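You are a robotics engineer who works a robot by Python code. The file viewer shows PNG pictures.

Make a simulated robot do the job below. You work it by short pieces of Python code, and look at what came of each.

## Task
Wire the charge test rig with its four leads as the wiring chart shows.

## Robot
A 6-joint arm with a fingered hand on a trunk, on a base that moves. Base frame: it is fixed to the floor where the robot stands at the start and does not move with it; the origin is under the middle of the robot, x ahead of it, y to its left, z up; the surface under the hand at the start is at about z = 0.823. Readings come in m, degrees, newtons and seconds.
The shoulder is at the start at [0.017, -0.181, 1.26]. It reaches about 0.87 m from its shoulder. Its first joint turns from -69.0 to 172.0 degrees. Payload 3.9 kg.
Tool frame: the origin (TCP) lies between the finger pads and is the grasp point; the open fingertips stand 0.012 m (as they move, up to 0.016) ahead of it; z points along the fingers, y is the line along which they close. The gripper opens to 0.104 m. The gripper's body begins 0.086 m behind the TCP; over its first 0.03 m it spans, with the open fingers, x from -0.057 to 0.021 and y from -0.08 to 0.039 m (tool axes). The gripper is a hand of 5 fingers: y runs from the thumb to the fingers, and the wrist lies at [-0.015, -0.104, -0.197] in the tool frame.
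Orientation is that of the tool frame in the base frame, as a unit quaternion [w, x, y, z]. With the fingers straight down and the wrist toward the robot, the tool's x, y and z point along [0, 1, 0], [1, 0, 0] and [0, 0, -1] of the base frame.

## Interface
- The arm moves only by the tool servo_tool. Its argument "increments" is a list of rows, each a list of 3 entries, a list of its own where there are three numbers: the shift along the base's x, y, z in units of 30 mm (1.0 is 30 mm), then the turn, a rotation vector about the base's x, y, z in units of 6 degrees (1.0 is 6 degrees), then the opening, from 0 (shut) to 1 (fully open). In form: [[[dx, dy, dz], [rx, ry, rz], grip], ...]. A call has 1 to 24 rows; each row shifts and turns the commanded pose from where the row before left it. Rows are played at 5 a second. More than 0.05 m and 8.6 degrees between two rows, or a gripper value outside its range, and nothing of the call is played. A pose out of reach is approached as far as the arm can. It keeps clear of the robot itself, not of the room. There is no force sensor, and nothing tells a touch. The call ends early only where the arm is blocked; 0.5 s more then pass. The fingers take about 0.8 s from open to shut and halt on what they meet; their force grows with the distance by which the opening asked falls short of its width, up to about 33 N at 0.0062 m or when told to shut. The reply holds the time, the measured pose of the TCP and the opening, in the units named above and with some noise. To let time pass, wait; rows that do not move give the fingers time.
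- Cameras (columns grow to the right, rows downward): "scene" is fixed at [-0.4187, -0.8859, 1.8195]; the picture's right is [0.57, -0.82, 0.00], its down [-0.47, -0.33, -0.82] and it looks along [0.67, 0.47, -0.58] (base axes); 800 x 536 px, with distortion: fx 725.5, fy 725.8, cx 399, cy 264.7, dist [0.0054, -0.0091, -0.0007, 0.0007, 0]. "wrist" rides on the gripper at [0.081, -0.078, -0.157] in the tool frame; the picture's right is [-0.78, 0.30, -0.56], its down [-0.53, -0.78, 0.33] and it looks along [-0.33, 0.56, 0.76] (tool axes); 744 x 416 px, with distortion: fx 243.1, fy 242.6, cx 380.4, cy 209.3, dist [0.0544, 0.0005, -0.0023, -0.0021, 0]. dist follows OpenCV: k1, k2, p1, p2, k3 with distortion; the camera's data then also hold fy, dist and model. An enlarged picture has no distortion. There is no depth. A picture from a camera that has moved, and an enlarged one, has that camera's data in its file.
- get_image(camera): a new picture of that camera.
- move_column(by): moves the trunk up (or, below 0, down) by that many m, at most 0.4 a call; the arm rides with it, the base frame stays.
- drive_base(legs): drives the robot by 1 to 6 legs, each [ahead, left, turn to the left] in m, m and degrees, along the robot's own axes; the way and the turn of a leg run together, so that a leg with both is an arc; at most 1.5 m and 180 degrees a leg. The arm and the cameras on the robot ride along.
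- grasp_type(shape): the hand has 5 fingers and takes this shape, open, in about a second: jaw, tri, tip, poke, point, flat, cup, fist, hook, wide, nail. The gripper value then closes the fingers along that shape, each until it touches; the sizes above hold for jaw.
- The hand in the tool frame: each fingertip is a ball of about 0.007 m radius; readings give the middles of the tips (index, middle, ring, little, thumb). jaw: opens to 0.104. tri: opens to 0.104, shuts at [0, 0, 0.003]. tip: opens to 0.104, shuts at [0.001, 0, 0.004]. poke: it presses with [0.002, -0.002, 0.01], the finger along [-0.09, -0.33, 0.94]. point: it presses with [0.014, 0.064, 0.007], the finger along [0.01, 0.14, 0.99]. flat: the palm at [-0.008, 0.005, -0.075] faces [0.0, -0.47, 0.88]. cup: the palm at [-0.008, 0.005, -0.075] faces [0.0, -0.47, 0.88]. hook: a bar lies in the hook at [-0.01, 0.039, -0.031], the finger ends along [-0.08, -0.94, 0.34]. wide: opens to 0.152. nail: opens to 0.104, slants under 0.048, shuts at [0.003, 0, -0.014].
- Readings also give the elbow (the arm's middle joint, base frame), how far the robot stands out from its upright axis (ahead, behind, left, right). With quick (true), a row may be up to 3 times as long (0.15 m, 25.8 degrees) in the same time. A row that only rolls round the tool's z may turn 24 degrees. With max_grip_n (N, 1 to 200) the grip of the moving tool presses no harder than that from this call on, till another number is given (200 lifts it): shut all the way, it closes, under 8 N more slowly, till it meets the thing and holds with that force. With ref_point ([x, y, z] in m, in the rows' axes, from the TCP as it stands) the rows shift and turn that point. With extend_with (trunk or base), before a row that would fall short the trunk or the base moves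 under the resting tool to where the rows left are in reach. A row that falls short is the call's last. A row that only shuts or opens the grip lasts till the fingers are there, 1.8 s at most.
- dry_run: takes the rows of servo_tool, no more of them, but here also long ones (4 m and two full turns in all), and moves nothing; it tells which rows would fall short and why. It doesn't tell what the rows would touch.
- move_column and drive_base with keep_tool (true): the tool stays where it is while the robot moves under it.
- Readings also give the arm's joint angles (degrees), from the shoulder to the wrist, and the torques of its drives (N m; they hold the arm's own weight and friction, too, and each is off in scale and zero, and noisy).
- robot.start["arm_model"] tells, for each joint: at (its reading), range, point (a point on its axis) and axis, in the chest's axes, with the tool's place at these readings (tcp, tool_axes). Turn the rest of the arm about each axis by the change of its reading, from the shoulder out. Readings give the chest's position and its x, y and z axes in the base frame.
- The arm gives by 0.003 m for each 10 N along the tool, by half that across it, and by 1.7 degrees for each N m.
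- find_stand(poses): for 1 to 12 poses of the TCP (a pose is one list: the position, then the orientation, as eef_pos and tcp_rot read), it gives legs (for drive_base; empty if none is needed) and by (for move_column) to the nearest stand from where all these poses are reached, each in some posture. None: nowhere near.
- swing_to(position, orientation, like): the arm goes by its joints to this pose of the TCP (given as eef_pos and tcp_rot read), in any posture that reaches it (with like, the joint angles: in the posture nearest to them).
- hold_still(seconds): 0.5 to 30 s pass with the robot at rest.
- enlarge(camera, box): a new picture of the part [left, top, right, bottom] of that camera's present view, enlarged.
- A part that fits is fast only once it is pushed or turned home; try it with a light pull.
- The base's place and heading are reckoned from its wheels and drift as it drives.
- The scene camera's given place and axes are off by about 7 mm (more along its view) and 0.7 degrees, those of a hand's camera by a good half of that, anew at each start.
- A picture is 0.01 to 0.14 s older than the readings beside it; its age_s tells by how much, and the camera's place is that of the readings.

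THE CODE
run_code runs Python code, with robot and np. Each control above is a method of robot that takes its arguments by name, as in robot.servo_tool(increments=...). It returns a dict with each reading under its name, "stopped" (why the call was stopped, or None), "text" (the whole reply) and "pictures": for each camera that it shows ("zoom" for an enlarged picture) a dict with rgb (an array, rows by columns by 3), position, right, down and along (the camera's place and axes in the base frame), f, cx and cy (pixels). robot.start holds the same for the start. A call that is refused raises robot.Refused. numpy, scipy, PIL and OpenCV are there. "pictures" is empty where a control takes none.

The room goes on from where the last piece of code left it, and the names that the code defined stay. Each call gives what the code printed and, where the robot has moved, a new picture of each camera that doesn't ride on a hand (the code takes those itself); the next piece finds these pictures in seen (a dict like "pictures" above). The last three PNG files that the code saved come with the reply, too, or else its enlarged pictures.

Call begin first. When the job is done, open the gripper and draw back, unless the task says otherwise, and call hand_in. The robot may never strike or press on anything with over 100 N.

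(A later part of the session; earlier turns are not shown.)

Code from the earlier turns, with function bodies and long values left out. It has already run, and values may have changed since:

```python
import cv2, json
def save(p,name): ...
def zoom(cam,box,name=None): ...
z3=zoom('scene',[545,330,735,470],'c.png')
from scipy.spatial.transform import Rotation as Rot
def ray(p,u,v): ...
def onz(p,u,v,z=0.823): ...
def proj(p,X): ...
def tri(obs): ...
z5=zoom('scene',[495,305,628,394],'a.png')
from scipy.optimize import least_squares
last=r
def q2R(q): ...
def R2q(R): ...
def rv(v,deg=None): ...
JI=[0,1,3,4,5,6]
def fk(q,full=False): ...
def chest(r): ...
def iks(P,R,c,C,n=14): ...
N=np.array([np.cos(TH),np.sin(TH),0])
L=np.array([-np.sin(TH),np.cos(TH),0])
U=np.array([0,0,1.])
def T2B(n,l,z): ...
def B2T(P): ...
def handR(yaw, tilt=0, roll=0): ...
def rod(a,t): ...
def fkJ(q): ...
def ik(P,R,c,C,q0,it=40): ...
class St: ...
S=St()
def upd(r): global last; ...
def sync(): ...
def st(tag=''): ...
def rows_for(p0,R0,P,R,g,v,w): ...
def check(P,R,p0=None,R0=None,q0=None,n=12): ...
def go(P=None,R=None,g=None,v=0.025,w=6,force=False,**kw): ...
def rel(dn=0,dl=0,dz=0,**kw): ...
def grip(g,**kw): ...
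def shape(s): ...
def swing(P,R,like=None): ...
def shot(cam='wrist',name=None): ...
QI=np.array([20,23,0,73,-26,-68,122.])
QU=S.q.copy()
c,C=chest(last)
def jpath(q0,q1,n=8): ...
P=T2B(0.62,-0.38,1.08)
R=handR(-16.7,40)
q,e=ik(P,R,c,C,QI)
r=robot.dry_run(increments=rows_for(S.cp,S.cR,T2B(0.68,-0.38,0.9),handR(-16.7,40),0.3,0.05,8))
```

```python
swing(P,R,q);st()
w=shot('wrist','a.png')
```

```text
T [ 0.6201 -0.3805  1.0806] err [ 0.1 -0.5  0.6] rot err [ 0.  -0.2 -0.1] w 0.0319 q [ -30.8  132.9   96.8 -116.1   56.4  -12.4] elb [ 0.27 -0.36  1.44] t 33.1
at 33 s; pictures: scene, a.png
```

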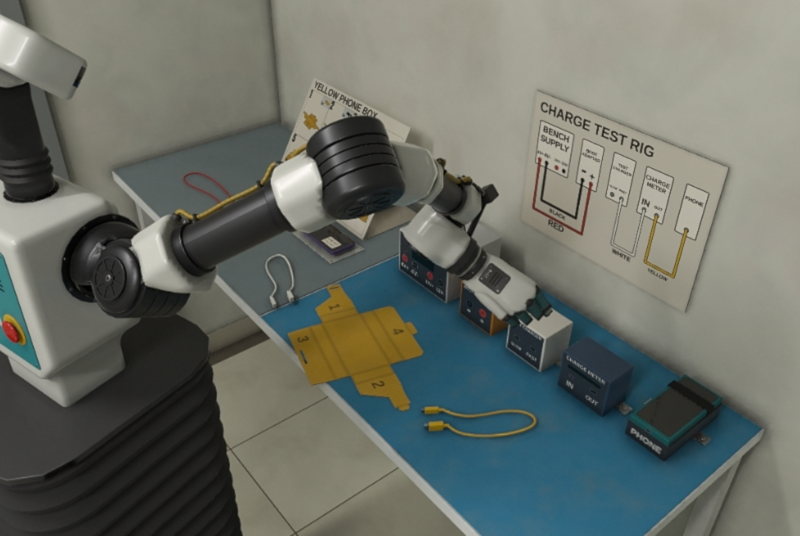

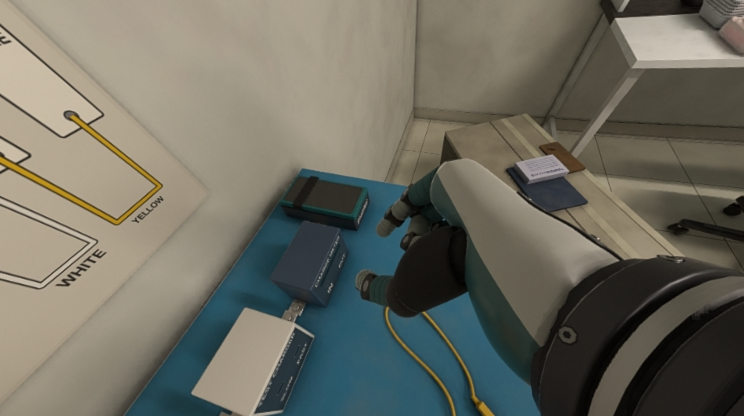

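```python
P=T2B(0.68,-0.42,1.05);R=handR(-16.7,55)
print(iks(P,R,c,C,30))
q,e=ik(P,R,c,C,QI);print(q,e);jpath(S.q,q)
```

```text
[array([ -45.6452,  117.9887,    0.    ,  100.0032,   23.4424,  -58.9762, -157.6594]), array([ -46.9016,  135.9016,    0.    ,   85.8523, -134.096 ,   46.9728,   14.9044]), array([ 18.2356,  41.1924,   0.    ,  92.3321, -11.9835, -74.7207, 126.3471])]
[ 18.2457  41.1737   0.      92.3373 -11.9924 -74.7266 126.3231] 0.0014336707480530379
0.0 tcp [ 0.62 -0.38  1.08] cam [ 0.58 -0.3   1.25] elb [ 0.28 -0.36  1.43] wr [ 0.48 -0.27  1.22]
0.12 tcp [ 0.63 -0.33  1.07] cam [ 0.55 -0.36  1.25] elb [ 0.25 -0.41  1.4 ] wr [ 0.47 -0.3   1.23]
0.25 tcp [ 0.65 -0.29  1.11] cam [ 0.52 -0.4   1.2 ] elb [ 0.22 -0.45  1.36] wr [ 0.47 -0.32  1.23]
0.38 tcp [ 0.67 -0.28  1.17] cam [ 0.51 -0.39  1.15] elb [ 0.2  -0.47  1.3 ] wr [ 0.46 -0.33  1.23]
0.5 tcp [ 0.69 -0.32  1.22] cam [ 0.51 -0.34  1.13] elb [ 0.19 -0.48  1.24] wr [ 0.46 -0.35  1.23]
0.62 tcp [ 0.69 -0.37  1.24] cam [ 0.53 -0.3   1.15] elb [ 0.19 -0.47  1.18] wr [ 0.47 -0.36  1.22]
0.75 tcp [ 0.69 -0.43  1.21] cam [ 0.56 -0.29  1.2 ] elb [ 0.19 -0.44  1.12] wr [ 0.48 -0.36  1.2 ]
0.88 tcp [ 0.68 -0.45  1.14] cam [ 0.58 -0.31  1.23] elb [ 0.21 -0.4   1.07] wr [ 0.49 -0.34  1.17]
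1.0 tcp [ 0.68 -0.42  1.05] cam [ 0.6  -0.34  1.21] elb [ 0.23 -0.35  1.03] wr [ 0.51 -0.32  1.15]
at 33 s; pictures: none, as the robot has not moved
```

```python
swing(P,R,q);st();print(last['text'])
w=shot('wrist','a.png')
```

```text
T [ 0.6796 -0.4191  1.0511] err [-0.4  0.9  1.1] rot err [-0.   0.3 -0. ] w 0.0319 q [ 18.3  40.8  92.9 -12.4 -75.4 126. ] elb [ 0.23 -0.35  1.03] t 37.8
time_s: 37.8
eef_pos: [0.5305, -0.5967, 1.0511]
tcp_rot: [0.067, 0.879, -0.129, 0.455]
grip_width: 0.0319
shape: tip
fingertips: [[0.0001, 0.0226, 0.0037], [-0.0078, -0.0039, -0.0469], [-0.0255, -0.0069, -0.0546], [-0.0374, -0.0089, -0.0621], [0.0001, -0.0238, 0.0038]]
joint angles: [18.3, 40.8, 0.0, 92.9, -12.4, -75.4, 126.0]
joint torques: [11.93, 11.99, 0.4, 5.33, -1.21, 0.57, -0.09]
elbow: [0.1205, -0.4004, 1.0291]
trunk travel left (down, up): [-0.364, 0.094]
robot x, y, heading: [-0.0006, -0.0005, -0.2]
stands out: [0.554, 0.284, 0.284, 0.638]
chest position: [-0.0225, -0.0057, 1.26]
chest axes: [[0.9997, 0.0001, -0.0251], [0.0, 1.0, 0.0037], [0.0251, -0.0037, 0.9997]]
at 38 s; pictures: scene, a.png
```

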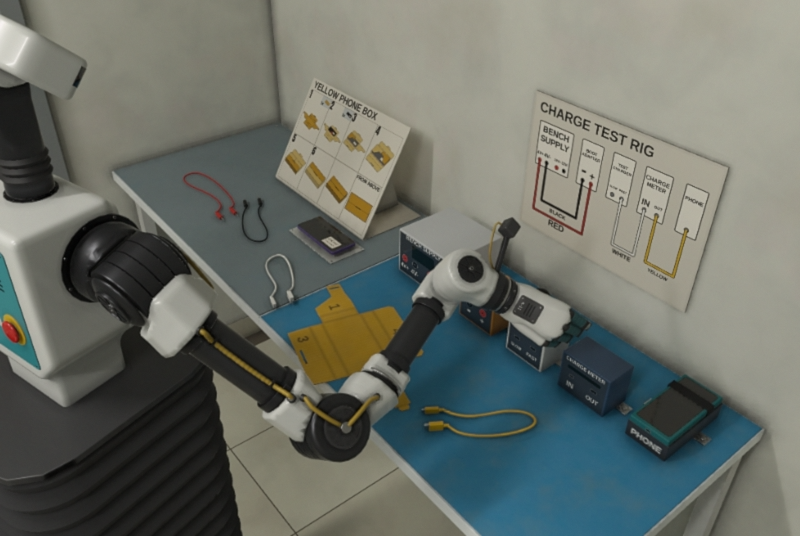

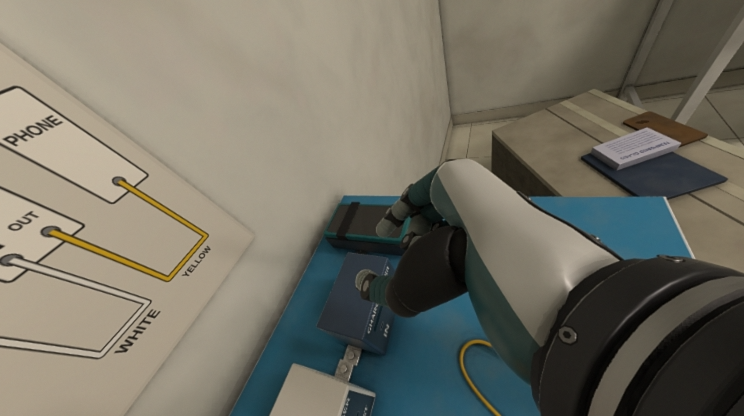

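```python
def onplane(p,u,v,P0,nrm):
    o,d=ray(p,u,v);return o+d*((P0-o)@nrm)/(d@nrm)
SK={}
for nm,p,a,b,socks in [('charger',z5,(67,254),(275,404),dict(slow=(133,198),fast=(226,264))),('meter',z3,(84,212),(254,333),dict(IN=(136,178),OUT=(221,238))),('phone',z3,(343,398),(495,504),dict(phone=(431,387)))]:
    A=onz(p,*a);B=onz(p,*b);d=(A-B)/np.linalg.norm(A-B);nr=np.cross(d,U)
    print(nm,B2T(A),B2T(B),np.degrees(np.arctan2(nr[1],nr[0])))
    for k,uv in socks.items(): SK[k]=onplane(p,*uv,A,nr);print('  ',k,B2T(SK[k]))
def look(X,size=124,name=None,cam='wrist',base=None):
    p=shot(cam) if base is None else base
    u,v=proj(p,X);H,W=p['rgb'].shape[:2];h=size*H/W
    if not(0<u<W and 0<v<H) or (X-p['position'])@p['along']<0: return None
    l=np.clip(u-size/2,0,W-size);t=np.clip(v-h/2,0,H-h)
    z=zoom(cam,[l,t,l+size,t+h],name);return z
go(T2B(0.6,-0.36,1.0),handR(-16.7,50))
go(T2B(0.58,-0.36,0.92),handR(-16.7,45));st()
w=shot('wrist','a.png');z=look(SK['fast'],124,'b.png');z=look(SK['IN'],124,'c.png')
print({k:v for k,v in z.items() if k!='rgb'})
print(robot.enlarge(camera='wrist',box=[0,0,124,70]).keys())
```

```text
charger [ 0.7253 -0.2287  0.823 ] [ 0.7258 -0.3231  0.823 ] -16.40410001974807
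   slow [ 0.7254 -0.2541  0.8653]
   fast [ 0.7257 -0.2956  0.8649]
meter [ 0.7239 -0.3685  0.823 ] [ 0.7254 -0.4738  0.823 ] -15.899667050122726
   IN [ 0.7242 -0.3944  0.8657]
   OUT [ 0.725  -0.4461  0.8649]
phone [ 0.7252 -0.5257  0.823 ] [ 0.7275 -0.6068  0.823 ] -15.124546620307202
   phone [ 0.7263 -0.5642  0.8632]
 T [ 0.5787 -0.3606  0.9201] err [-1.3 -0.6  0.1] rot err [-0.2 -0.1  0.1] w 0.0319 q [  0.   30.1 103.5 -21.8 -80.1 129.1] elb [ 0.14 -0.32  0.97] t 40.4
{'position': array([ 0.4219, -0.4222,  1.0874]), 'right': array([-0.9876, -0.0113, -0.1563]), 'down': array([ 0.0881,  0.7852, -0.613 ]), 'along': array([ 0.1297, -0.6192, -0.7745]), 'f': 1469.2, 'cx': 970.9, 'cy': 104.4, 'age_s': 0.051}
dict_keys(['stopped', 'text', '6.08 times; it has an f, cx and cy of its own', 'pictures'])
at 40 s; pictures: scene, a.png, b.png, c.png
```

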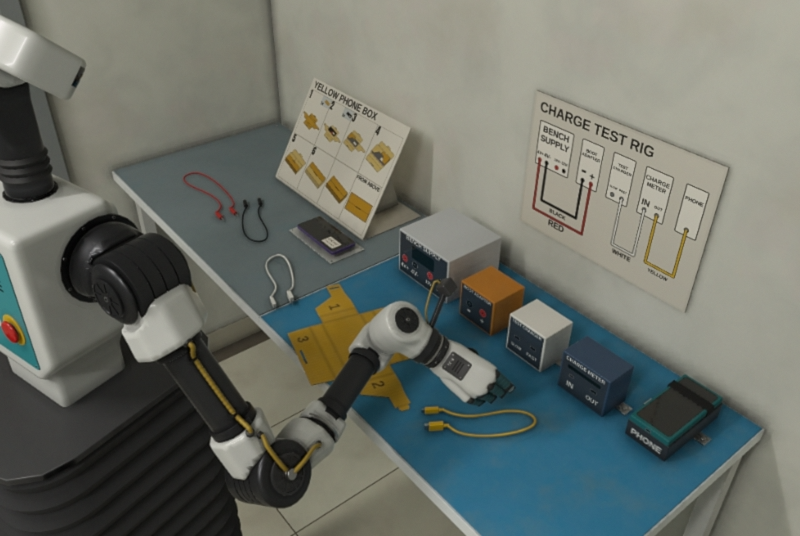

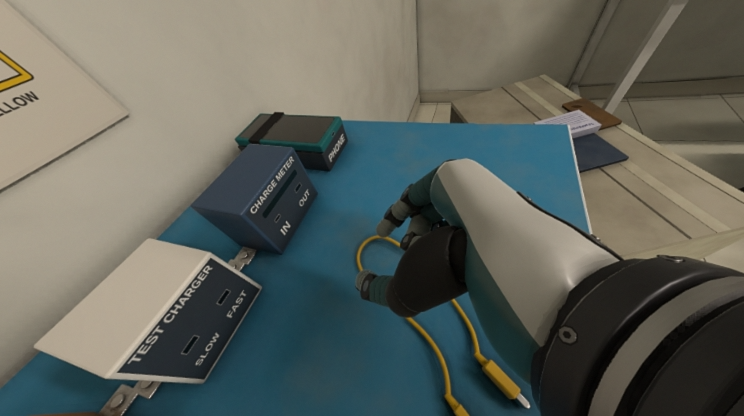

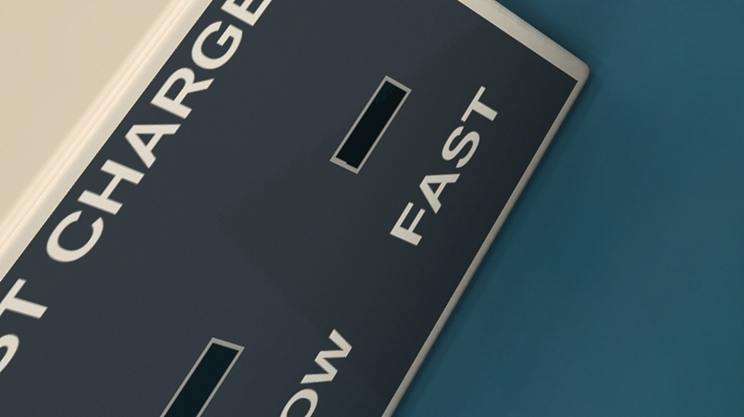

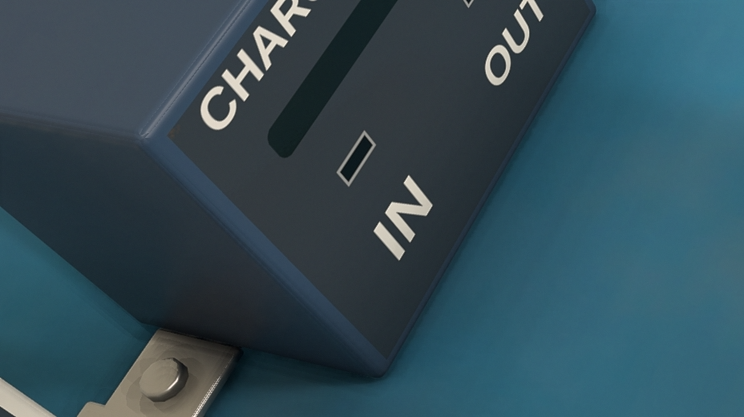

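```python
views=[]
def collect(keys=('slow','fast','IN','OUT','phone')):
    upd(robot.hold_still(seconds=0.5))
    p=shot('wrist');d={}
    for k in keys:
        z=look(SK[k],124,base=p)
        if z is not None:d[k]=z
    views.append(dict(p=p,z=d,tp=S.p.copy(),tR=S.R.copy(),cp=S.cp.copy(),cR=S.cR.copy(),q=S.q.copy()))
poses=[(0.58,-0.36,0.92,0,45),(0.66,-0.33,0.90,0,45),(0.66,-0.43,0.90,0,45),(0.66,-0.54,0.90,0,45),(0.60,-0.54,0.92,0,30),(0.58,-0.45,0.90,15,20),(0.56,-0.33,0.92,35,20),(0.58,-0.25,0.92,65,10),(0.56,-0.25,0.93,90,0),(0.58,-0.25,0.93,30,40),(0.6,-0.25,0.90,0,55),(0.6,-0.32,0.93,-20,45),(0.62,-0.4,1.0,0,50)]
for n_,l_,z_,y_,t_ in poses:
    try: ok=go(T2B(n_,l_,z_),handR(-16.7+y_,t_))
    except Exception as e: print('skip',(n_,l_,z_,y_,t_),e);continue
    if not ok:break
    collect();st(str(list(views[-1]['z'])))
def rect(p,X0,e1,e2,w,h,res):
    xs=(np.arange(int(w/res))-int(w/res)//2)*res;ys=(np.arange(int(h/res))-int(h/res)//2)*res
    G=X0+xs[None,:,None]*e1+ys[:,None,None]*e2
    uv=proj(p,G.reshape(-1,3)).reshape(len(ys),len(xs),2).astype(np.float32)
    return cv2.remap(p['rgb'],uv[...,0],uv[...,1],cv2.INTER_LINEAR)
keys=['slow','fast','IN','OUT','phone']
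im=np.vstack([np.hstack([rect(v['z'][k],SK[k],-L,-U,0.04,0.05,0.0004) if k in v['z'] else np.zeros((125,100,3),np.uint8) for v in views]) for k in keys])
save(im,'a.png')
```

```text
['slow', 'fast', 'IN', 'OUT', 'phone'] T [ 0.579  -0.3602  0.9198] err [-1.  -0.2 -0.2] rot err [-0.  -0.  -0.1] w 0.0319 q [  0.2  30.  103.4 -21.8 -80.  129.1] elb [ 0.14 -0.32  0.97] t 41.8
['slow', 'fast', 'IN', 'OUT', 'phone'] T [ 0.6616 -0.3298  0.8991] err [ 1.6  0.2 -0.9] rot err [-0.1  0.1 -0. ] w 0.0319 q [ 17.1  20.1  81.9 -30.2 -71.3 124.8] elb [ 0.21 -0.25  0.97] t 43.6
['IN', 'OUT', 'phone'] T [ 0.6617 -0.43    0.8995] err [ 1.7  0.  -0.5] rot err [-0.  -0.1 -0. ] w 0.0319 q [ 13.3  33.8  78.3 -17.2 -64.7 127.1] elb [ 0.2  -0.32  1.  ] t 45.3
['OUT', 'phone'] T [ 0.6606 -0.5395  0.8994] err [ 0.6  0.5 -0.6] rot err [-0.   0.1 -0.1] w 0.0319 q [ 12.   45.2  66.7  -6.1 -51.9 127.1] elb [ 0.2  -0.37  1.03] t 47.3
['OUT', 'phone'] T [ 0.6029 -0.5409  0.919 ] err [ 2.9 -0.9 -1. ] rot err [0.1 0.2 0.1] w 0.0319 q [  1.9  56.2  83.4  11.6 -71.8 120.3] elb [ 0.18 -0.42  1.08] t 48.9
['IN', 'OUT', 'phone'] T [ 0.581  -0.4502  0.8995] err [ 1.  -0.2 -0.5] rot err [ 0.3 -0.1  0. ] w 0.0319 q [ -0.1  51.4  95.5  11.8 -79.3 105.9] elb [ 0.17 -0.41  1.05] t 50.7
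['slow', 'fast', 'IN', 'OUT', 'phone'] T [ 0.5626 -0.3321  0.9206] err [ 2.6 -2.1  0.6] rot err [ 0.1 -0.2 -0.3] w 0.0319 q [ -2.2  44.5 112.4   8.9 -82.5  92.9] elb [ 0.15 -0.39  1.03] t 52.6
['slow', 'fast', 'IN', 'OUT', 'phone'] T [ 0.5813 -0.2503  0.9195] err [ 1.3 -0.3 -0.5] rot err [0.1 0.1 0.1] w 0.0319 q [ 10.3  30.8 109.4  10.8 -84.7  51.7] elb [ 0.19 -0.31  0.98] t 54.8
['slow', 'fast', 'IN', 'OUT', 'phone'] T [ 0.5604 -0.2507  0.9303] err [ 0.4 -0.7  0.3] rot err [-0.2 -0.  -0.1] w 0.0319 q [  7.3  37.6 114.7  22.4 -83.2  29.7] elb [ 0.18 -0.34  1.  ] t 56.7
['slow', 'fast', 'IN', 'OUT', 'phone'] T [ 0.58   -0.2511  0.93  ] err [ 0.  -1.1  0. ] rot err [ 0.1 -0.1  0.3] w 0.0319 q [ -0.7  26.  114.1  -9.9 -72.  100.8] elb [ 0.13 -0.3   0.96] t 60.0
['slow', 'fast', 'IN', 'OUT', 'phone'] T [ 0.5999 -0.252   0.9008] err [-0.1 -2.   0.8] rot err [-0.3  0.1 -0. ] w 0.0319 q [  6.    7.8  94.2 -48.4 -68.2 134.1] elb [ 0.14 -0.2   0.94] t 62.1
['slow', 'fast', 'IN', 'OUT', 'phone'] T [ 0.6023 -0.3208  0.931 ] err [ 2.3 -0.8  1. ] rot err [-0.1  0.1  0.1] w 0.0319 q [ 18.5  13.6  88.  -41.9 -93.  132.5] elb [ 0.21 -0.21  0.96] t 64.0
['fast', 'IN', 'OUT', 'phone'] T [ 0.6216 -0.3994  1.0001] err [1.6 0.6 0.1] rot err [-0.2 -0.  -0. ] w 0.0319 q [  5.2  42.1 103.7 -11.8 -81.  131. ] elb [ 0.18 -0.37  1.02] t 65.9
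at 66 s; pictures: scene, a.png
```

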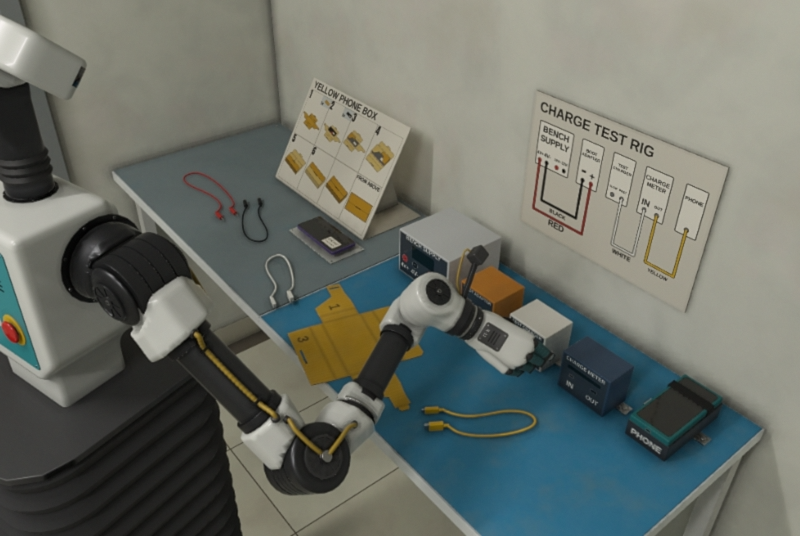

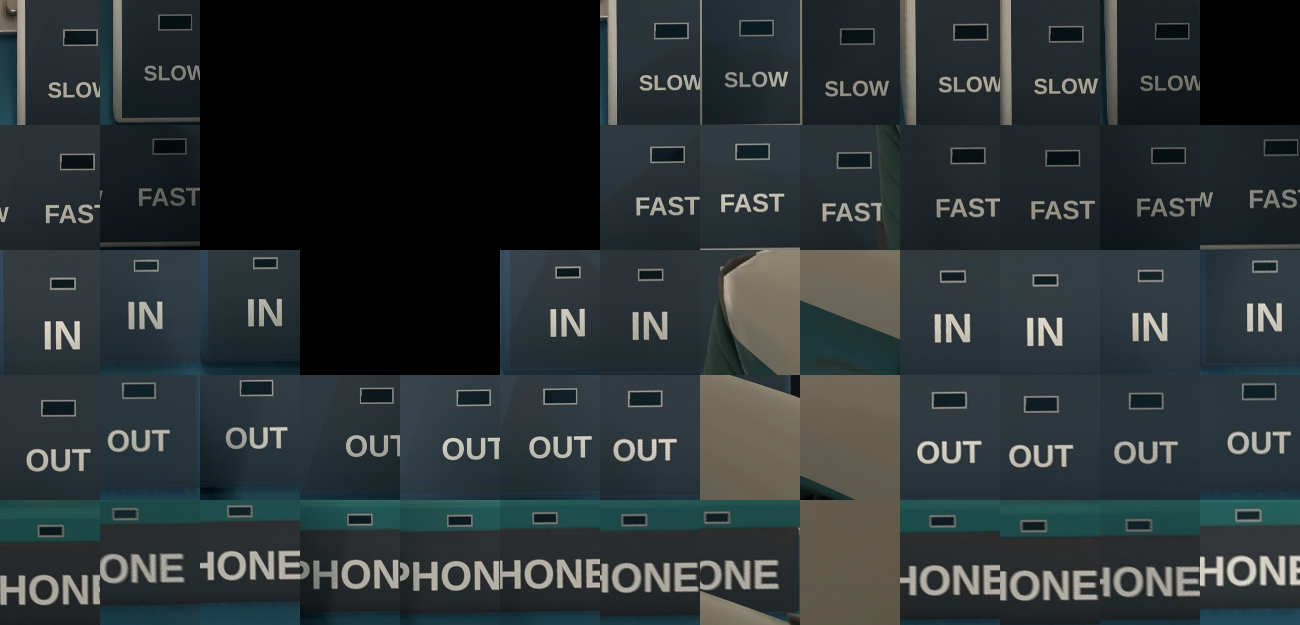

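```python
def templ(wm,hm,res,b=0.0007):
    s=4;W=int((wm+0.004)/res)|1;H=int((hm+0.004)/res)|1
    xs=(np.arange(W*s)-(W*s-1)/2)*res/s;ys=(np.arange(H*s)-(H*s-1)/2)*res/s
    X,Y=np.meshgrid(np.abs(xs),np.abs(ys));T=np.full(X.shape,0.35,np.float32)
    T[(X<wm/2)&(Y<hm/2)]=1;T[(X<wm/2-b)&(Y<hm/2-b)]=0.1
    return cv2.resize(T,(W,H),interpolation=cv2.INTER_AREA)
SZ=dict(slow=(0.0138,0.0063),fast=(0.0138,0.0063),OUT=(0.0138,0.0063),IN=(0.0102,0.0046),phone=(0.0102,0.0046))
def findsock(p,k,X0,win=0.06,res=0.0001,scales=(0.94,0.97,1,1.03,1.06)):
    g=cv2.cvtColor(rect(p,X0,-L,-U,win,win,res),cv2.COLOR_RGB2GRAY).astype(np.float32);best=None
    for s in scales:
        T=cv2.GaussianBlur(templ(SZ[k][0]*s,SZ[k][1]*s,res),(0,0),1.5)
        m=cv2.matchTemplate(g,T,cv2.TM_CCOEFF_NORMED);_,sc,_,loc=cv2.minMaxLoc(m)
        if best is None or sc>best[0]:best=(sc,loc[0]+T.shape[1]//2-g.shape[1]//2,loc[1]+T.shape[0]//2-g.shape[0]//2,s)
    X=X0-L*best[1]*res-U*best[2]*res
    return best[0],proj(p,X),best[3],X
obs=[]
for i,v in enumerate(views):
    for k,z in v['z'].items():
        sc,uv,s,X=findsock(z,k,SK[k])
        if sc>0.7: obs.append((i,k,z,uv))
        else: print('drop',i,k,round(sc,2))
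def corr(p,h):
    Rc=np.stack([p['right'],p['down'],p['along']],1);u,_,vt=np.linalg.svd(Rc);Rc=u@vt
    R2=Rc@rv(h[3:6]) if np.any(h[3:6]) else Rc
    q=dict(p);q['position']=p['position']+Rc@h[:3];q['right'],q['down'],q['along']=R2.T;return q
def res_(x):
    h=x[:6];Ps=x[6:].reshape(-1,3);out=[]
    for i,k,z,uv in obs:
        o,d=ray(corr(z,h),*uv);e=Ps[keys.index(k)]-o;out.append(e-d*(e@d))
    return np.r_[np.concatenate(out)*1000,h[:3]/0.005*0.5,h[3:]/0.008*0.5]
s=least_squares(res_,np.r_[np.zeros(6)+1e-6,np.concatenate([SK[k] for k in keys])],x_scale=0.001)
print('h',s.x[:3]*1000,np.degrees(s.x[3:6]));e=s.fun[:-6].reshape(-1,3);print('rms',np.sqrt((e**2).sum(1).mean()))
for j,k in enumerate(keys):print(k,B2T(s.x[6+3*j:9+3*j]))
for i in range(len(views)): print(i,[ (o[1],np.round(B2T(ee),1).tolist()) for o,ee in zip(obs,e) if o[0]==i])
cov=np.linalg.inv(s.jac.T@s.jac)*0.25;print(np.sqrt(np.diag(cov))*1000)
```

```text
drop 7 IN 0.24
drop 7 OUT 0.17
drop 8 IN 0.27
drop 8 OUT 0.17
drop 8 phone 0.19
h [ 1.8401  2.2686 -0.7505] [-0.062  -0.2691  0.4212]
rms 0.7781223611942364
slow [ 0.7338 -0.2628  0.8668]
fast [ 0.7339 -0.3049  0.8668]
IN [ 0.7333 -0.4027  0.8676]
OUT [ 0.7327 -0.454   0.8685]
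phone [ 0.7328 -0.5724  0.8684]
0 [('slow', [0.3, 0.6, 0.3]), ('fast', [0.4, 0.5, 0.3]), ('IN', [0.7, 0.3, 0.5]), ('OUT', [0.8, 0.2, 0.6]), ('phone', [0.8, -0.0, 0.7])]
1 [('slow', [0.1, 0.0, 0.1]), ('fast', [0.1, 0.1, 0.0]), ('IN', [0.1, 0.1, -0.0]), ('OUT', [-0.0, 0.0, -0.1]), ('phone', [0.0, 0.2, -0.3])]
2 [('IN', [-0.6, 0.1, -0.4]), ('OUT', [-0.7, 0.3, -0.7]), ('phone', [-0.7, 0.4, -0.9])]
3 [('OUT', [0.1, 0.2, 0.1]), ('phone', [0.2, 0.0, 0.1])]
4 [('OUT', [0.4, -0.7, 0.2]), ('phone', [0.2, -0.4, 0.3])]
5 [('IN', [-0.0, -0.1, -0.0]), ('OUT', [-0.1, 0.4, -0.2]), ('phone', [-0.2, 0.3, -0.5])]
6 [('slow', [-0.1, -0.4, -0.1]), ('fast', [-0.1, -0.3, 0.0]), ('IN', [0.1, -0.1, 0.1]), ('OUT', [0.1, -0.1, 0.1]), ('phone', [0.1, -0.0, 0.1])]
7 [('slow', [-0.3, -0.4, -0.1]), ('fast', [-0.2, -0.2, -0.1]), ('phone', [0.0, -0.3, 0.6])]
8 [('slow', [0.1, -0.3, 0.3]), ('fast', [0.2, -0.3, 0.4])]
9 [('slow', [0.3, 0.9, 0.0]), ('fast', [0.4, 1.1, -0.1]), ('IN', [0.7, 1.0, -0.2]), ('OUT', [0.9, 1.0, -0.2]), ('phone', [1.0, 1.0, -0.5])]
10 [('slow', [-0.8, -0.2, -0.8]), ('fast', [-0.8, -0.3, -0.7]), ('IN', [-0.8, -0.5, -0.3]), ('OUT', [-0.9, -0.6, -0.1]), ('phone', [-1.0, -0.5, -0.2])]
11 [('slow', [0.4, -0.4, 0.4]), ('fast', [0.5, -0.3, 0.4]), ('IN', [0.4, -0.4, 0.6]), ('OUT', [0.3, -0.4, 0.5]), ('phone', [0.4, -0.1, 0.4])]
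12 [('fast', [-0.4, -0.2, -0.3]), ('IN', [-0.5, -0.5, -0.2]), ('OUT', [-0.6, -0.4, -0.2]), ('phone', [-0.8, -0.6, 0.0])]
[0.4872 0.5779 0.6098 1.6107 1.3062 1.19   0.7609 0.5659 0.9473 0.5895 0.575  0.8333 0.4248 0.6312 0.8345 0.3248 0.5303 0.6989 0.351  0.7867 0.803 ]
at 66 s; pictures: none, as the robot has not moved
```

```python
HC=s.x[:6].copy()
for j,k in enumerate(keys):SK[k]=s.x[6+3*j:9+3*j].copy()
_shot=shot;_zoom=zoom
HS=np.zeros(6)
def shot(cam='wrist',name=None):
    p=_shot(cam,name);return corr(p,HC if cam=='wrist' else HS)
def zoom(cam,box,name=None):
    p=_zoom(cam,box,name);return corr(p,HC if cam=='wrist' else HS)
c,C=chest(last)
for l_ in [0.05,-0.1,-0.2,-0.305,-0.40,-0.45,-0.57]:
    print(l_)
    for t in [20,35,50]:
        sol=iks(T2B(0.70,l_,0.868),handR(-16.9,t,85),c,C,12)
        print('   ',t,[(np.round(q[JI]).astype(int).tolist(),np.round(B2T(c+C@fkJ(q)[3][2]),2).tolist()) for q in sol])
YA=T2B(0.475,-0.315,0.832);YC=T2B(0.495,-0.28,0.83)
yv=[]
for n_,l_,z_,y_,t_ in [(0.55,-0.36,0.93,10,10),(0.52,-0.32,0.90,70,0),(0.50,-0.33,0.90,140,0)]:
    go(T2B(n_,l_,z_),handR(-16.7+y_,t_));st();yv.append(look((YA+YC)/2,150,'abc'[len(yv)]+'.png'))
```

```text
0.05
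    20 [([45, 14, 30, -119, 61, -86], [0.32, -0.18, 1.05]), ([42, 7, 54, 47, -69, 116], [0.31, -0.14, 1.03])]
    35 [([34, 12, 50, -128, 52, -64], [0.28, -0.18, 1.01]), ([33, 2, 68, 33, -61, 134], [0.26, -0.13, 0.99])]
    50 [([29, 9, 62, -146, 46, -40], [0.25, -0.17, 0.98]), ([28, -4, 73, 14, -53, 152], [0.23, -0.1, 0.98])]
-0.1
    20 [([44, 27, 25, -108, 69, -98], [0.32, -0.25, 1.06]), ([40, 23, 53, 63, -74, 107], [0.31, -0.23, 1.04])]
    35 [([30, 27, 48, -109, 57, -75], [0.27, -0.27, 1.02]), ([28, 21, 72, 54, -64, 129], [0.26, -0.24, 1.0])]
    50 [([23, 26, 62, -122, 46, -52], [0.24, -0.27, 0.99]), ([21, 16, 81, 36, -56, 148], [0.23, -0.22, 0.97])]
-0.2
    20 [([49, 31, 31, 69, -77, 91], [0.34, -0.27, 1.09])]
    35 [([31, 35, 38, -98, 61, -88], [0.28, -0.31, 1.04]), ([28, 33, 65, 69, -64, 119], [0.26, -0.3, 1.02])]
    50 [([21, 35, 55, -104, 47, -65], [0.24, -0.32, 1.02]), ([19, 30, 79, 53, -53, 142], [0.22, -0.29, 0.99])]
-0.305
    20 []
    35 [([38, 41, 41, 79, -69, 100], [0.3, -0.33, 1.08])]
    50 [([24, 42, 40, -88, 51, -83], [0.25, -0.35, 1.04]), ([20, 42, 67, 73, -52, 128], [0.23, -0.35, 1.03])]
-0.4
    20 []
    35 []
    50 [([34, 47, 39, 84, -59, 104], [0.28, -0.36, 1.08])]
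-0.45
    20 []
    35 []
    50 []
-0.57
    20 []
    35 []
    50 []
 T [ 0.5517 -0.3614  0.9286] err [ 1.7 -1.4 -1.4] rot err [-0.   0.   0.1] w 0.0319 q [  14.    32.7  101.6   -5.8 -107.4   92.3] elb [ 0.21 -0.32  1.  ] t 67.7
 T [ 0.5197 -0.3215  0.9009] err [-0.3 -1.5  0.9] rot err [-0.  -0.2  0. ] w 0.0319 q [-10.2  52.4 117.6  19.2 -76.4  60.6] elb [ 0.13 -0.43  1.06] t 70.2
Traceback (most recent call last):
  File "code18", line 19, in <module>
    go(T2B(n_,l_,z_),handR(-16.7+y_,t_));st();yv.append(look((YA+YC)/2,150,'abc'[len(yv)]+'.png'))
    ~~^^^^^^^^^^^^^^^^^^^^^^^^^^^^^^^^^^
  File "code7", line 45, in go
    if not ok: raise Exception('out of reach in model %s'%q)
               ^^^^^^^^^^^^^^^^^^^^^^^^^^^^^^^^^^^^^^^^^^^^^
Exception: out of reach in model [-39. 113.   0.  96. 164. -19. -76.]
at 70 s; pictures: scene, a.png, b.png
```

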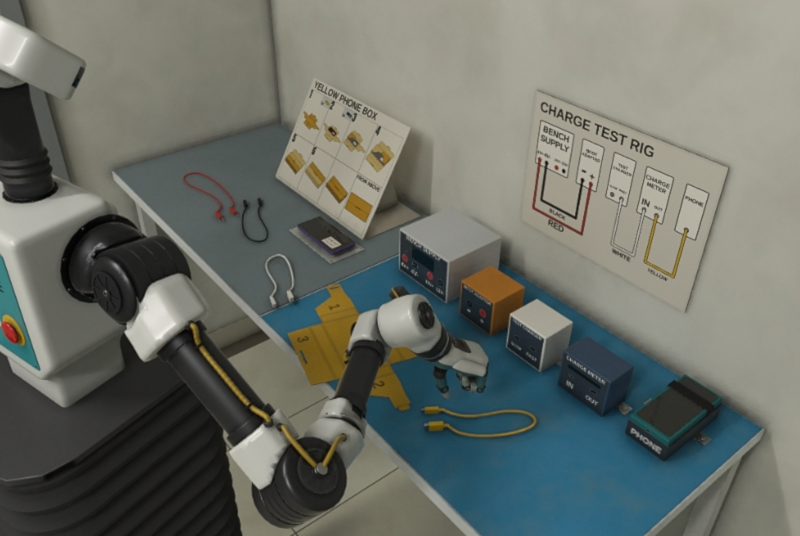

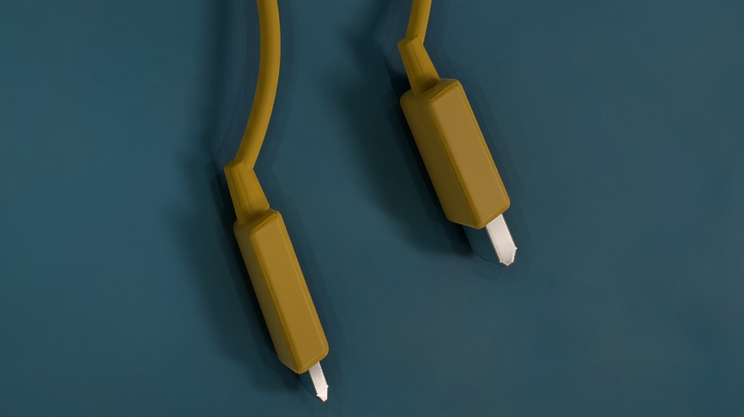

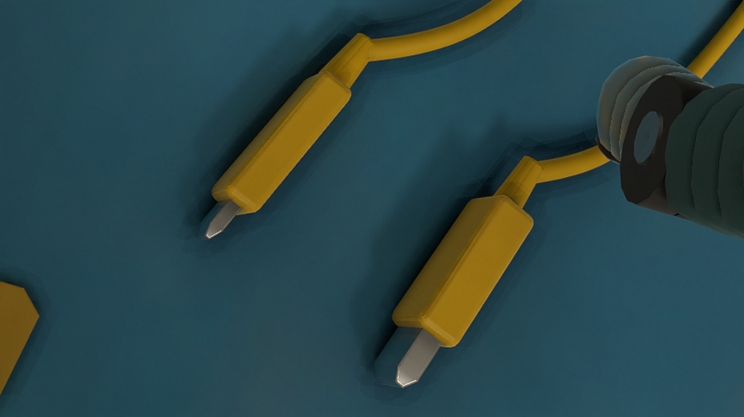

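```python
a,b=yv
pts=dict(Abl=((430,100),(499,199)),Abr=((458,81),(532,222)),Afr=((509,206),(454,346)),Afl=((479,226),(423,323)),Atip=((508,264),(402,385)),Aboot=((411,41),(531,159)),Abot=((447,218),(394,319)),
 Cbl=((253,226),(331,76)),Cbr=((280,212),(351,93)),Cfr=((328,351),(250,212)),Cfl=((300,368),(230,196)),Ctip=((324,400),(208,237)),Cboot=((235,166),(364,37)),Cbot=((280,360),(213,194)))
PP={}
for k,(u,v) in pts.items():
    X,e=tri([(a,*u),(b,*v)]);PP[k]=X;print(k,B2T(X),e)
for t in 'AC':
    d=(PP[t+'fr']+PP[t+'fl']-PP[t+'br']-PP[t+'bl'])/2
    print(t,'len',np.linalg.norm(d),'yaw',np.degrees(np.arctan2(d@L,d@N)),'thick',np.linalg.norm(PP[t+'fr']-PP[t+'fl']),'nose',(PP[t+'tip']-(PP[t+'fr']+PP[t+'fl'])/2)@d/np.linalg.norm(d))
```

```text
Abl [ 0.4875 -0.3185  0.8396] [0.0006, 0.0006]
Abr [ 0.4839 -0.3245  0.8407] [0.0002, 0.0002]
Afr [ 0.4637 -0.311   0.8409] [0.0001, 0.0001]
Afl [ 0.4673 -0.3055  0.8397] [0.0002, 0.0002]
Atip [ 0.458  -0.3031  0.8383] [0.0004, 0.0004]
Aboot [ 0.4951 -0.3261  0.8359] [0.0007, 0.0007]
Abot [ 0.4677 -0.3053  0.8253] [0.0003, 0.0003]
Cbl [ 0.507  -0.2852  0.8365] [0.0, 0.0]
Cbr [ 0.5041 -0.2891  0.8377] [0.0003, 0.0003]
Cfr [ 0.4838 -0.2753  0.836 ] [0.0003, 0.0003]
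Cfl [ 0.4865 -0.2715  0.8346] [0.0003, 0.0003]
Ctip [ 0.48   -0.2693  0.8346] [0.0001, 0.0001]
Cboot [ 0.5148 -0.2914  0.8339] [0.0004, 0.0004]
Cbot [ 0.4873 -0.2707  0.8254] [0.0003, 0.0003]
A len 0.024144632363366336 yaw 146.77132354776398 thick 0.006743199534475075 nose 0.009070273650394188
C len 0.024682065076306603 yaw 146.06272174900988 thick 0.004873163232625164 nose 0.006633442409729898
at 70 s; pictures: none, as the robot has not moved
```

```python
def simpath(poses,c,C,q,n=10,pr=True):
    p0,R0=poses[0];q,e=ik(p0,R0,c,C,q,100);out=[(q,e)];ok=e<5e-3
    for P,R in poses[1:]:
        rr=Rot.from_matrix(R@R0.T).as_rotvec();w=0;zmin=9
        for s_ in np.linspace(0,1,n+1)[1:]:
            q,e=ik(p0+(P-p0)*s_,rv(rr*s_+1e-12)@R0,c,C,q);w=max(w,e)
        out.append((q,w));p0,R0=P,R;ok&=w<5e-3
    if pr:
        for q,e in out:print('    ',np.round(q[JI]).astype(int),'OK' if e<5e-3 else 'FAIL',np.round(B2T(c+C@fkJ(q)[3][2]),2))
    return ok
c,C=chest(last)
for dl in [-0.2,-0.27,-0.35]:
    print(dl);cc=c+T2B(0.0,dl,0)
    simpath([(T2B(0.5,-0.28,0.9),handR(-16.9+146,35)),(T2B(0.5,-0.28,0.835),handR(-16.9+146,35)),(T2B(0.52,-0.32,0.92),handR(-16.9+146,35)),(T2B(0.55,-0.40,0.92),handR(-16.9+90,35,20)),(T2B(0.58,-0.48,0.92),handR(-16.9+45,35,50)),(T2B(0.64,-0.57,0.90),handR(-16.9,35,85)),(T2B(0.72,-0.572,0.868),handR(-16.9,35,88))],cc,C,np.array([22,32,0,78,80,-94,-31.]))
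w=shot('wrist','a.png')
```

```text
-0.2
     [ 22  28  94  75 -95 -13] OK [ 0.24 -0.48  1.  ]
     [ 21  24  84  71 -91 -23] OK [ 0.23 -0.46  0.98]
     [ 26  33  88  81 -96 -15] OK [ 0.25 -0.5   1.02]
     [ 10  47 103  65 -76  44] OK [ 0.2  -0.58  1.04]
     [ 13  54  89  73 -80  86] OK [ 0.21 -0.61  1.08]
     [ 18  55  60  97 -67 106] OK [ 0.22 -0.61  1.09]
     [ 47  42  27  82 -81  89] FAIL [ 0.32 -0.53  1.11]
-0.27
     [ 25  16  94  64 -97 -11] OK [ 0.24 -0.48  0.98]
     [ 23  14  84  61 -92 -20] OK [ 0.23 -0.47  0.97]
     [ 28  23  91  70 -98 -11] OK [ 0.26 -0.51  1.  ]
     [ 16  33 106  51 -86  47] OK [ 0.21 -0.58  1.  ]
     [ 16  44  96  62 -86  93] OK [ 0.22 -0.64  1.04]
     [ 11  53  76  91 -60 119] OK [ 0.2  -0.67  1.07]
     [ 66  37   2  72 -70  77] FAIL [ 0.37 -0.56  1.17]
-0.35
     [ 29   3  90  51 -98 -11] OK [ 0.24 -0.48  0.98]
     [ 27   2  81  49 -91 -20] OK [ 0.23 -0.48  0.97]
     [ 31  10  89  58 -99 -10] OK [ 0.26 -0.52  0.99]
     [ 21  15 105  35 -93  45] OK [ 0.22 -0.56  0.97]
     [ 20  30 100  48 -94  96] OK [ 0.23 -0.64  1.  ]
     [ 11  44  88  76 -60 132] OK [ 0.2  -0.72  1.03]
     [ 37  33  49  74 -66 109] OK [ 0.3  -0.64  1.05]
at 70 s; pictures: a.png
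```

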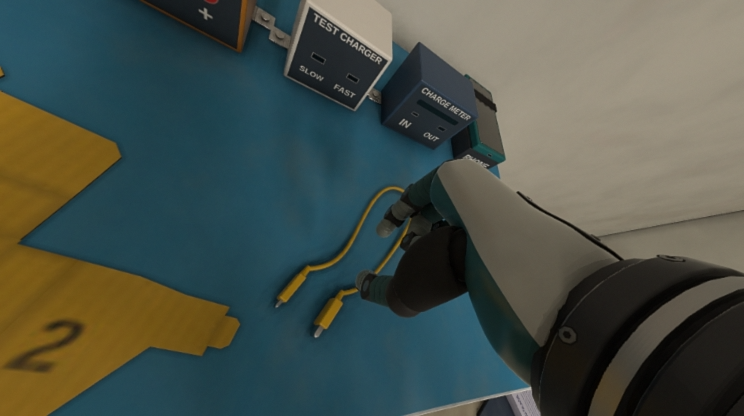

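```python
go(T2B(0.55,-0.36,0.98),handR(-16.7+10,40))
go(T2B(0.50,-0.36,1.0),handR(-16.7-20,50));st()
wa=shot('wrist','a.png')
save(views[4]['p'],'b.png')
```

```text
T [ 0.4993 -0.361   1.0004] err [-0.7 -1.   0.4] rot err [-0.1  0.1 -0.1] w 0.0319 q [   1.3   25.8  118.6  -34.5 -106.6  132.9] elb [ 0.14 -0.3   0.96] t 75.4
at 75 s; pictures: scene, a.png, b.png
```

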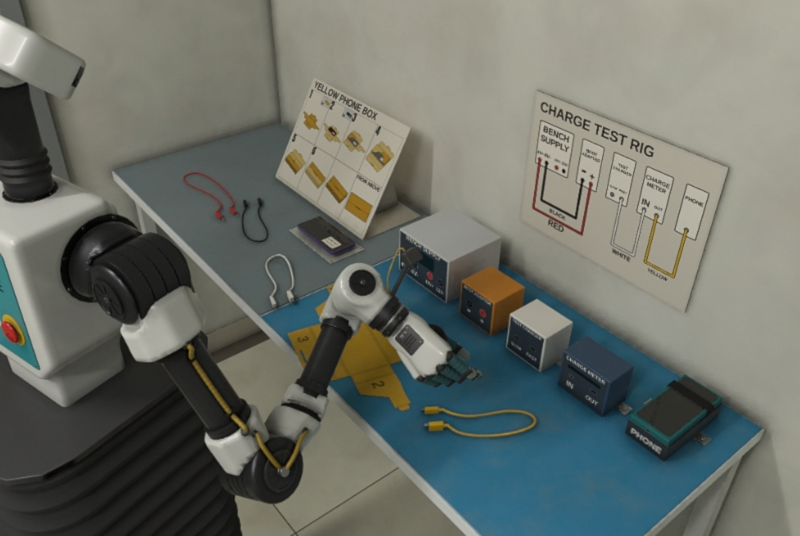

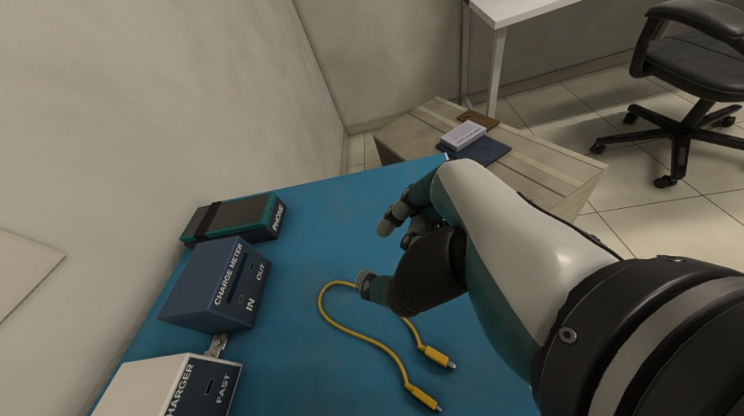

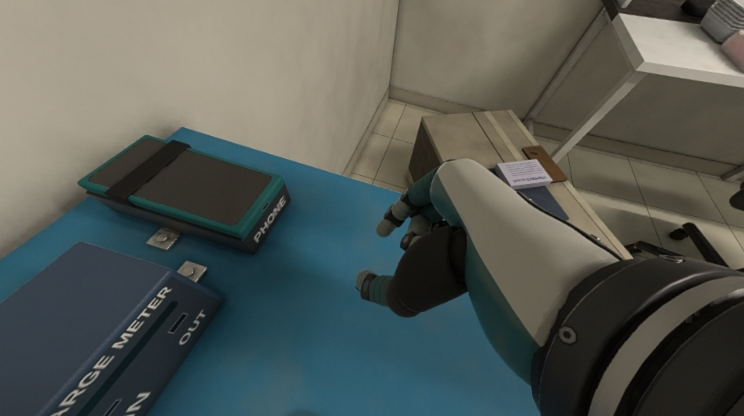

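```python
v4=corr(views[4]['p'],HC);v0=corr(views[0]['p'],HC)
X,e=tri([(wa,436,97),(v4,511,110),(v0,548,75)]);print('far corner',B2T(X),e)
X2,e=tri([(wa,372,134),(v4,422,117),(v0,451,103)]);print('near corner',B2T(X2),e)
print('third',B2T(onz(wa,609,166,X[2])),'chair wheel',B2T(onz(wa,663,187,0)),B2T(onz(wa,596,152,0)))
print('table corner',B2T(onz(wa,447,153,0.8245)))
```

```text
far corner [ 0.2417 -1.6617  0.4269] [0.0092, 0.0052, 0.0144]
near corner [ 0.639  -1.4704  0.4109] [0.0081, 0.0018, 0.0068]
third [-0.183  -0.8964  0.4269] chair wheel [-0.6584 -1.0705  0.    ] [-0.5624 -1.3858  0.    ]
table corner [ 0.3845 -0.6748  0.8245]
at 75 s; pictures: none, as the robot has not moved
```

```python
c,C=chest(last)
cands=[]
for n_,l_,z_,y_,t_,r_ in [(0.45,-0.45,1.0,-30,30,-20),(0.45,-0.5,0.98,-20,20,0),(0.42,-0.5,0.95,-10,10,0),(0.45,-0.52,0.98,-30,30,0),(0.45,-0.55,0.95,-30,20,0),(0.45,-0.55,0.95,-20,20,20)]:
    P=T2B(n_,l_,z_);R=handR(-16.7+y_,t_,r_);ok=check(P,R)
    cam=dict(wa);cam['position']=P+R@np.array([.081,-.078,-.157]);M=R@S.R.T
    for k in('right','down','along'):cam[k]=M@wa[k]
    print(ok,proj(cam,T2B(0.21,-0.70,0.42)))
```

```text
(np.False_, array([   3.,   39.,    0.,  108.,  -28., -115.,  120.]), np.float64(0.967)) [397.4772 312.0465]
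(np.False_, array([-21.,  86.,   0., 125.,  57., -98., 170.]), np.float64(0.976)) [405.2412 257.8756]
(np.False_, array([  -5.,   57.,    0.,  127.,   47., -115.,  142.]), np.float64(0.977)) [380.6388 257.9473]
(np.False_, array([ -20.,   76.,    0.,  119.,   36., -110.,  171.]), np.float64(0.975)) [424.4659 259.7781]
(np.False_, array([-25.,  87.,   0., 112.,  56., -97., 170.]), np.float64(0.977)) [399.9194 257.5465]
(np.False_, array([  -5.,   66.,    0.,  123.,   63., -111.,  161.]), np.float64(0.984)) [434.0617 211.2718]
at 75 s; pictures: none, as the robot has not moved
```

```python
def basepos():
    x,y,h=last['robot x, y, heading'];return B2T(np.array([x,y,0.]))[:2],h
def drive_to(n,l,h=None,**kw):
    x,y,h0=last['robot x, y, heading'];d=T2B(n,l,0)-np.array([x,y,0]);d=rv(U,-h0+1e-9)@d
    legs=[[float(d[0]),float(d[1]),0.0]]
    if h is not None and abs(h-h0)>0.5: legs.append([0,0,float(h-h0)])
    upd(robot.drive_base(legs=legs,**kw));sync();print('base',basepos(),last['time_s'])
go(T2B(0.52,-0.30,1.0),handR(-16.7,45))
drive_to(0.0,-0.25)
st();wb=shot('wrist','a.png')
```

```text
base (array([ 0.0077, -0.2526]), -0.0) 79.1
 T [ 0.5253 -0.5524  1.0011] err [0. 0. 0.] rot err [0. 0. 0.] w 0.0319 q [  1.6  21.4 124.  -29.5 -98.3 116.1] elb [ 0.14 -0.53  0.95] t 79.1
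at 79 s; pictures: scene, a.png
```

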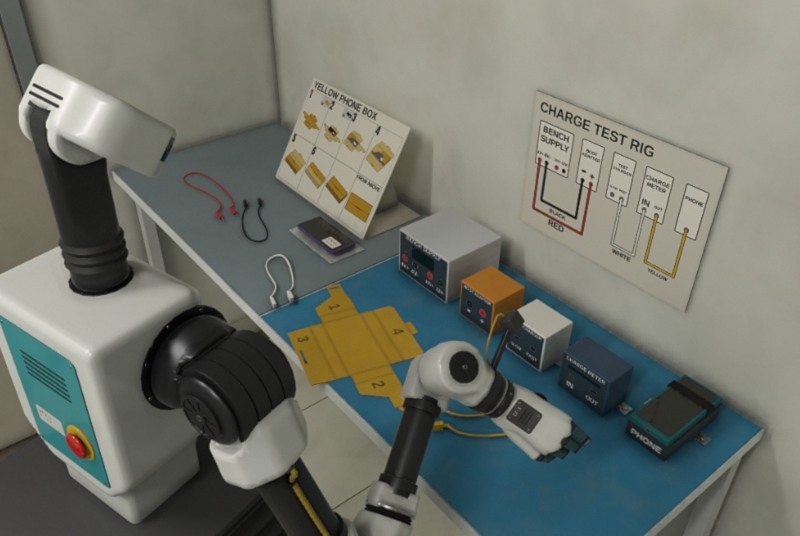

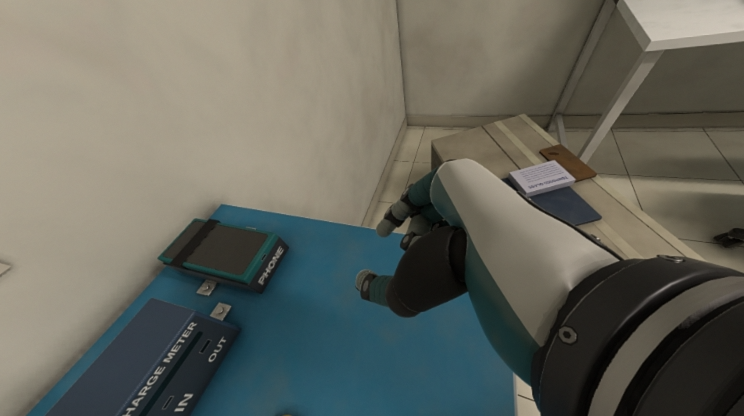

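```python
def camat(P,R):
    cam=dict(wb);M=R@wbR.T;cam['position']=P+M@(wb['position']-wbP)
    for k in('right','down','along'):cam[k]=M@wb[k]
    return cam
wbR=S.R.copy();wbP=S.p.copy()
for n_,l_,z_ in [(0.42,-0.5,0.95),(0.45,-0.58,0.95),(0.38,-0.45,0.98)]:
  for y_,t_,r_ in [(40,0,0),(70,0,0),(90,0,0),(60,-15,0),(30,0,20),(60,0,30),(90,-20,0),(30,30,0),(60,30,0),(180,0,0),(150,0,0),(150,25,0)]:
    P=T2B(n_,l_,z_);R=handR(-16.7+y_,t_,r_);ok=check(P,R)
    if ok[0]:print((n_,l_,z_,y_,t_,r_),ok[1],proj(camat(P,R),T2B(0.21,-0.70,0.42)).round())
```

```text
(0.42, -0.5, 0.95, 70, 0, 0) [-22.  55.   0. 144.  13. -92.  74.] [327. 392.]
(0.42, -0.5, 0.95, 60, -15, 0) [   3.   10.    0.  130.  -28. -112.   27.] [284. 351.]
(0.42, -0.5, 0.95, 90, -20, 0) [  -7.   20.    0.  139.  -10. -101.   14.] [193. 406.]
(0.42, -0.5, 0.95, 30, 30, 0) [-25.  30.   0. 143. -13. -90. 104.] [473. 346.]
(0.45, -0.58, 0.95, 60, -15, 0) [  -8.   46.    0.  130.    7. -107.   58.] [249. 377.]
(0.38, -0.45, 0.98, 40, 0, 0) [   6.   -8.    0.  137.  -47. -115.   35.] [361. 309.]
(0.38, -0.45, 0.98, 60, -15, 0) [   7.  -12.    0.  135.  -51. -110.    9.] [297. 327.]
at 79 s; pictures: none, as the robot has not moved
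```

```python
go(T2B(0.45,-0.55,0.97),handR(-16.7+60,0))
go(T2B(0.42,-0.52,0.96),handR(-16.7+60,-15));st()
wc=shot('wrist','a.png')
```

```text
Traceback (most recent call last):
  File "code26", line 2, in <module>
    go(T2B(0.45,-0.55,0.97),handR(-16.7+60,0))
    ~~^^^^^^^^^^^^^^^^^^^^^^^^^^^^^^^^^^^^^^^^
  File "code7", line 45, in go
    if not ok: raise Exception('out of reach in model %s'%q)
               ^^^^^^^^^^^^^^^^^^^^^^^^^^^^^^^^^^^^^^^^^^^^^
Exception: out of reach in model [ -11.   51.    0.  140.   24. -105.   75.]
at 79 s; pictures: none, as the robot has not moved
```

```python
go(T2B(0.54,-0.55,0.94),handR(-16.7+60,0))
go(T2B(0.43,-0.53,0.94),handR(-16.7+60,-15));st()
wc=shot('wrist','a.png')
```

```text
T [ 0.428  -0.5314  0.9387] err [-2.  -1.4 -1.3] rot err [ 0.3  0.1 -0.5] w 0.0319 q [  -0.8   19.9  130.4  -18.1 -112.    36.5] elb [ 0.12 -0.52  0.95] t 84.7
at 85 s; pictures: scene, a.png
```

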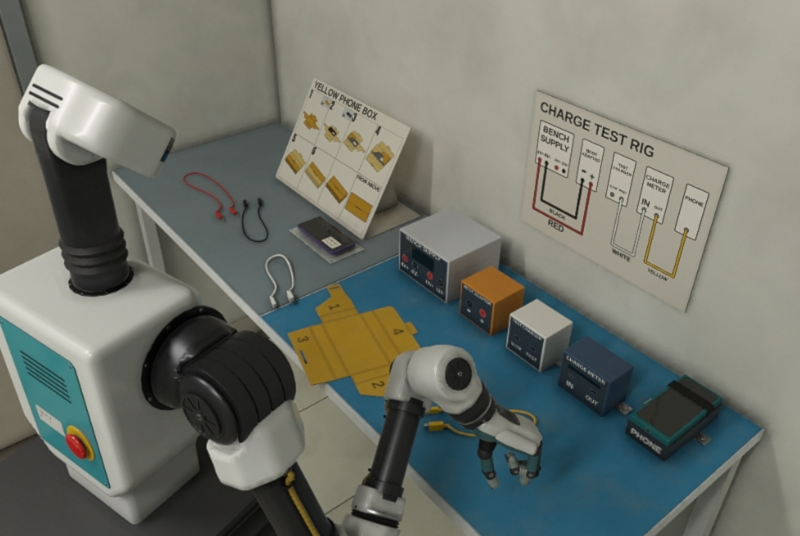

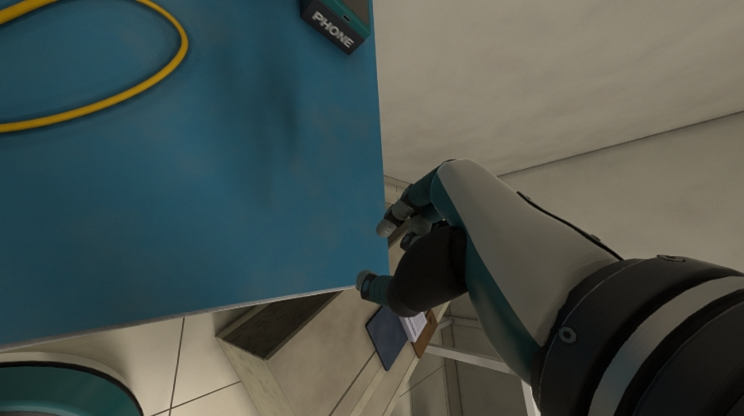

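```python
f=onz(wc,216,337,0);print('floor corner',B2T(f),'top',B2T(onz(wc,266,361,0.42)),'floor edge',B2T(onz(wc,259,412,0)))
for uv in [(140,412),(110,378),(60,364),(5,364)]:print(B2T(onz(wc,*uv,0.2)),B2T(onz(wc,*uv,0.3)))
```

```text
floor corner [ 0.2025 -0.6906  0.    ] top [ 0.2087 -0.6794  0.42  ] floor edge [-0.0853 -0.8524  0.    ]
[ 0.125  -0.5076  0.2   ] [ 0.1587 -0.4943  0.3   ]
[ 0.2129 -0.4508  0.2   ] [ 0.2365 -0.4441  0.3   ]
[ 0.2644 -0.3814  0.2   ] [ 0.2821 -0.3826  0.3   ]
[ 0.286 -0.323  0.2  ] [ 0.3012 -0.3309  0.3   ]
at 85 s; pictures: none, as the robot has not moved
```

```python
go(T2B(0.55,-0.40,0.95),handR(-16.7+80,10))
drive_to(0.02,-0.355)
st()
go(T2B(0.55,-0.36,0.93),handR(-16.7+100,10));st()
y1=look((YA+YC)/2,150,'a.png')
go(T2B(0.53,-0.31,0.90),handR(-16.7+146,30));st()
y2=look((YA+YC)/2,150,'b.png')
```

```text
base (array([ 0.0186, -0.3562]), 0.4) 89.1
 T [ 0.5624 -0.5013  0.9492] err [0. 0. 0.] rot err [0. 0. 0.] w 0.0319 q [ 14.3  13.7 119.3   3.9 -95.   33.4] elb [ 0.21 -0.57  0.95] t 89.1
 T [ 0.5514 -0.3716  0.9314] err [  1.4 -11.6   1.4] rot err [-0.1  0.1 -2. ] w 0.0319 q [ 19.2  -9.6 112.3  -6.6 -92.    9.3] elb [ 0.19 -0.43  0.96] t 90.8
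 T [ 0.5324 -0.322   0.9018] err [  2.4 -12.    1.8] rot err [-0.3  0.4 -1.9] w 0.0319 q [ 27.3   7.   94.5  50.3 -98.2 -11.1] elb [ 0.26 -0.51  0.98] t 92.9
at 93 s; pictures: scene, a.png, b.png
```

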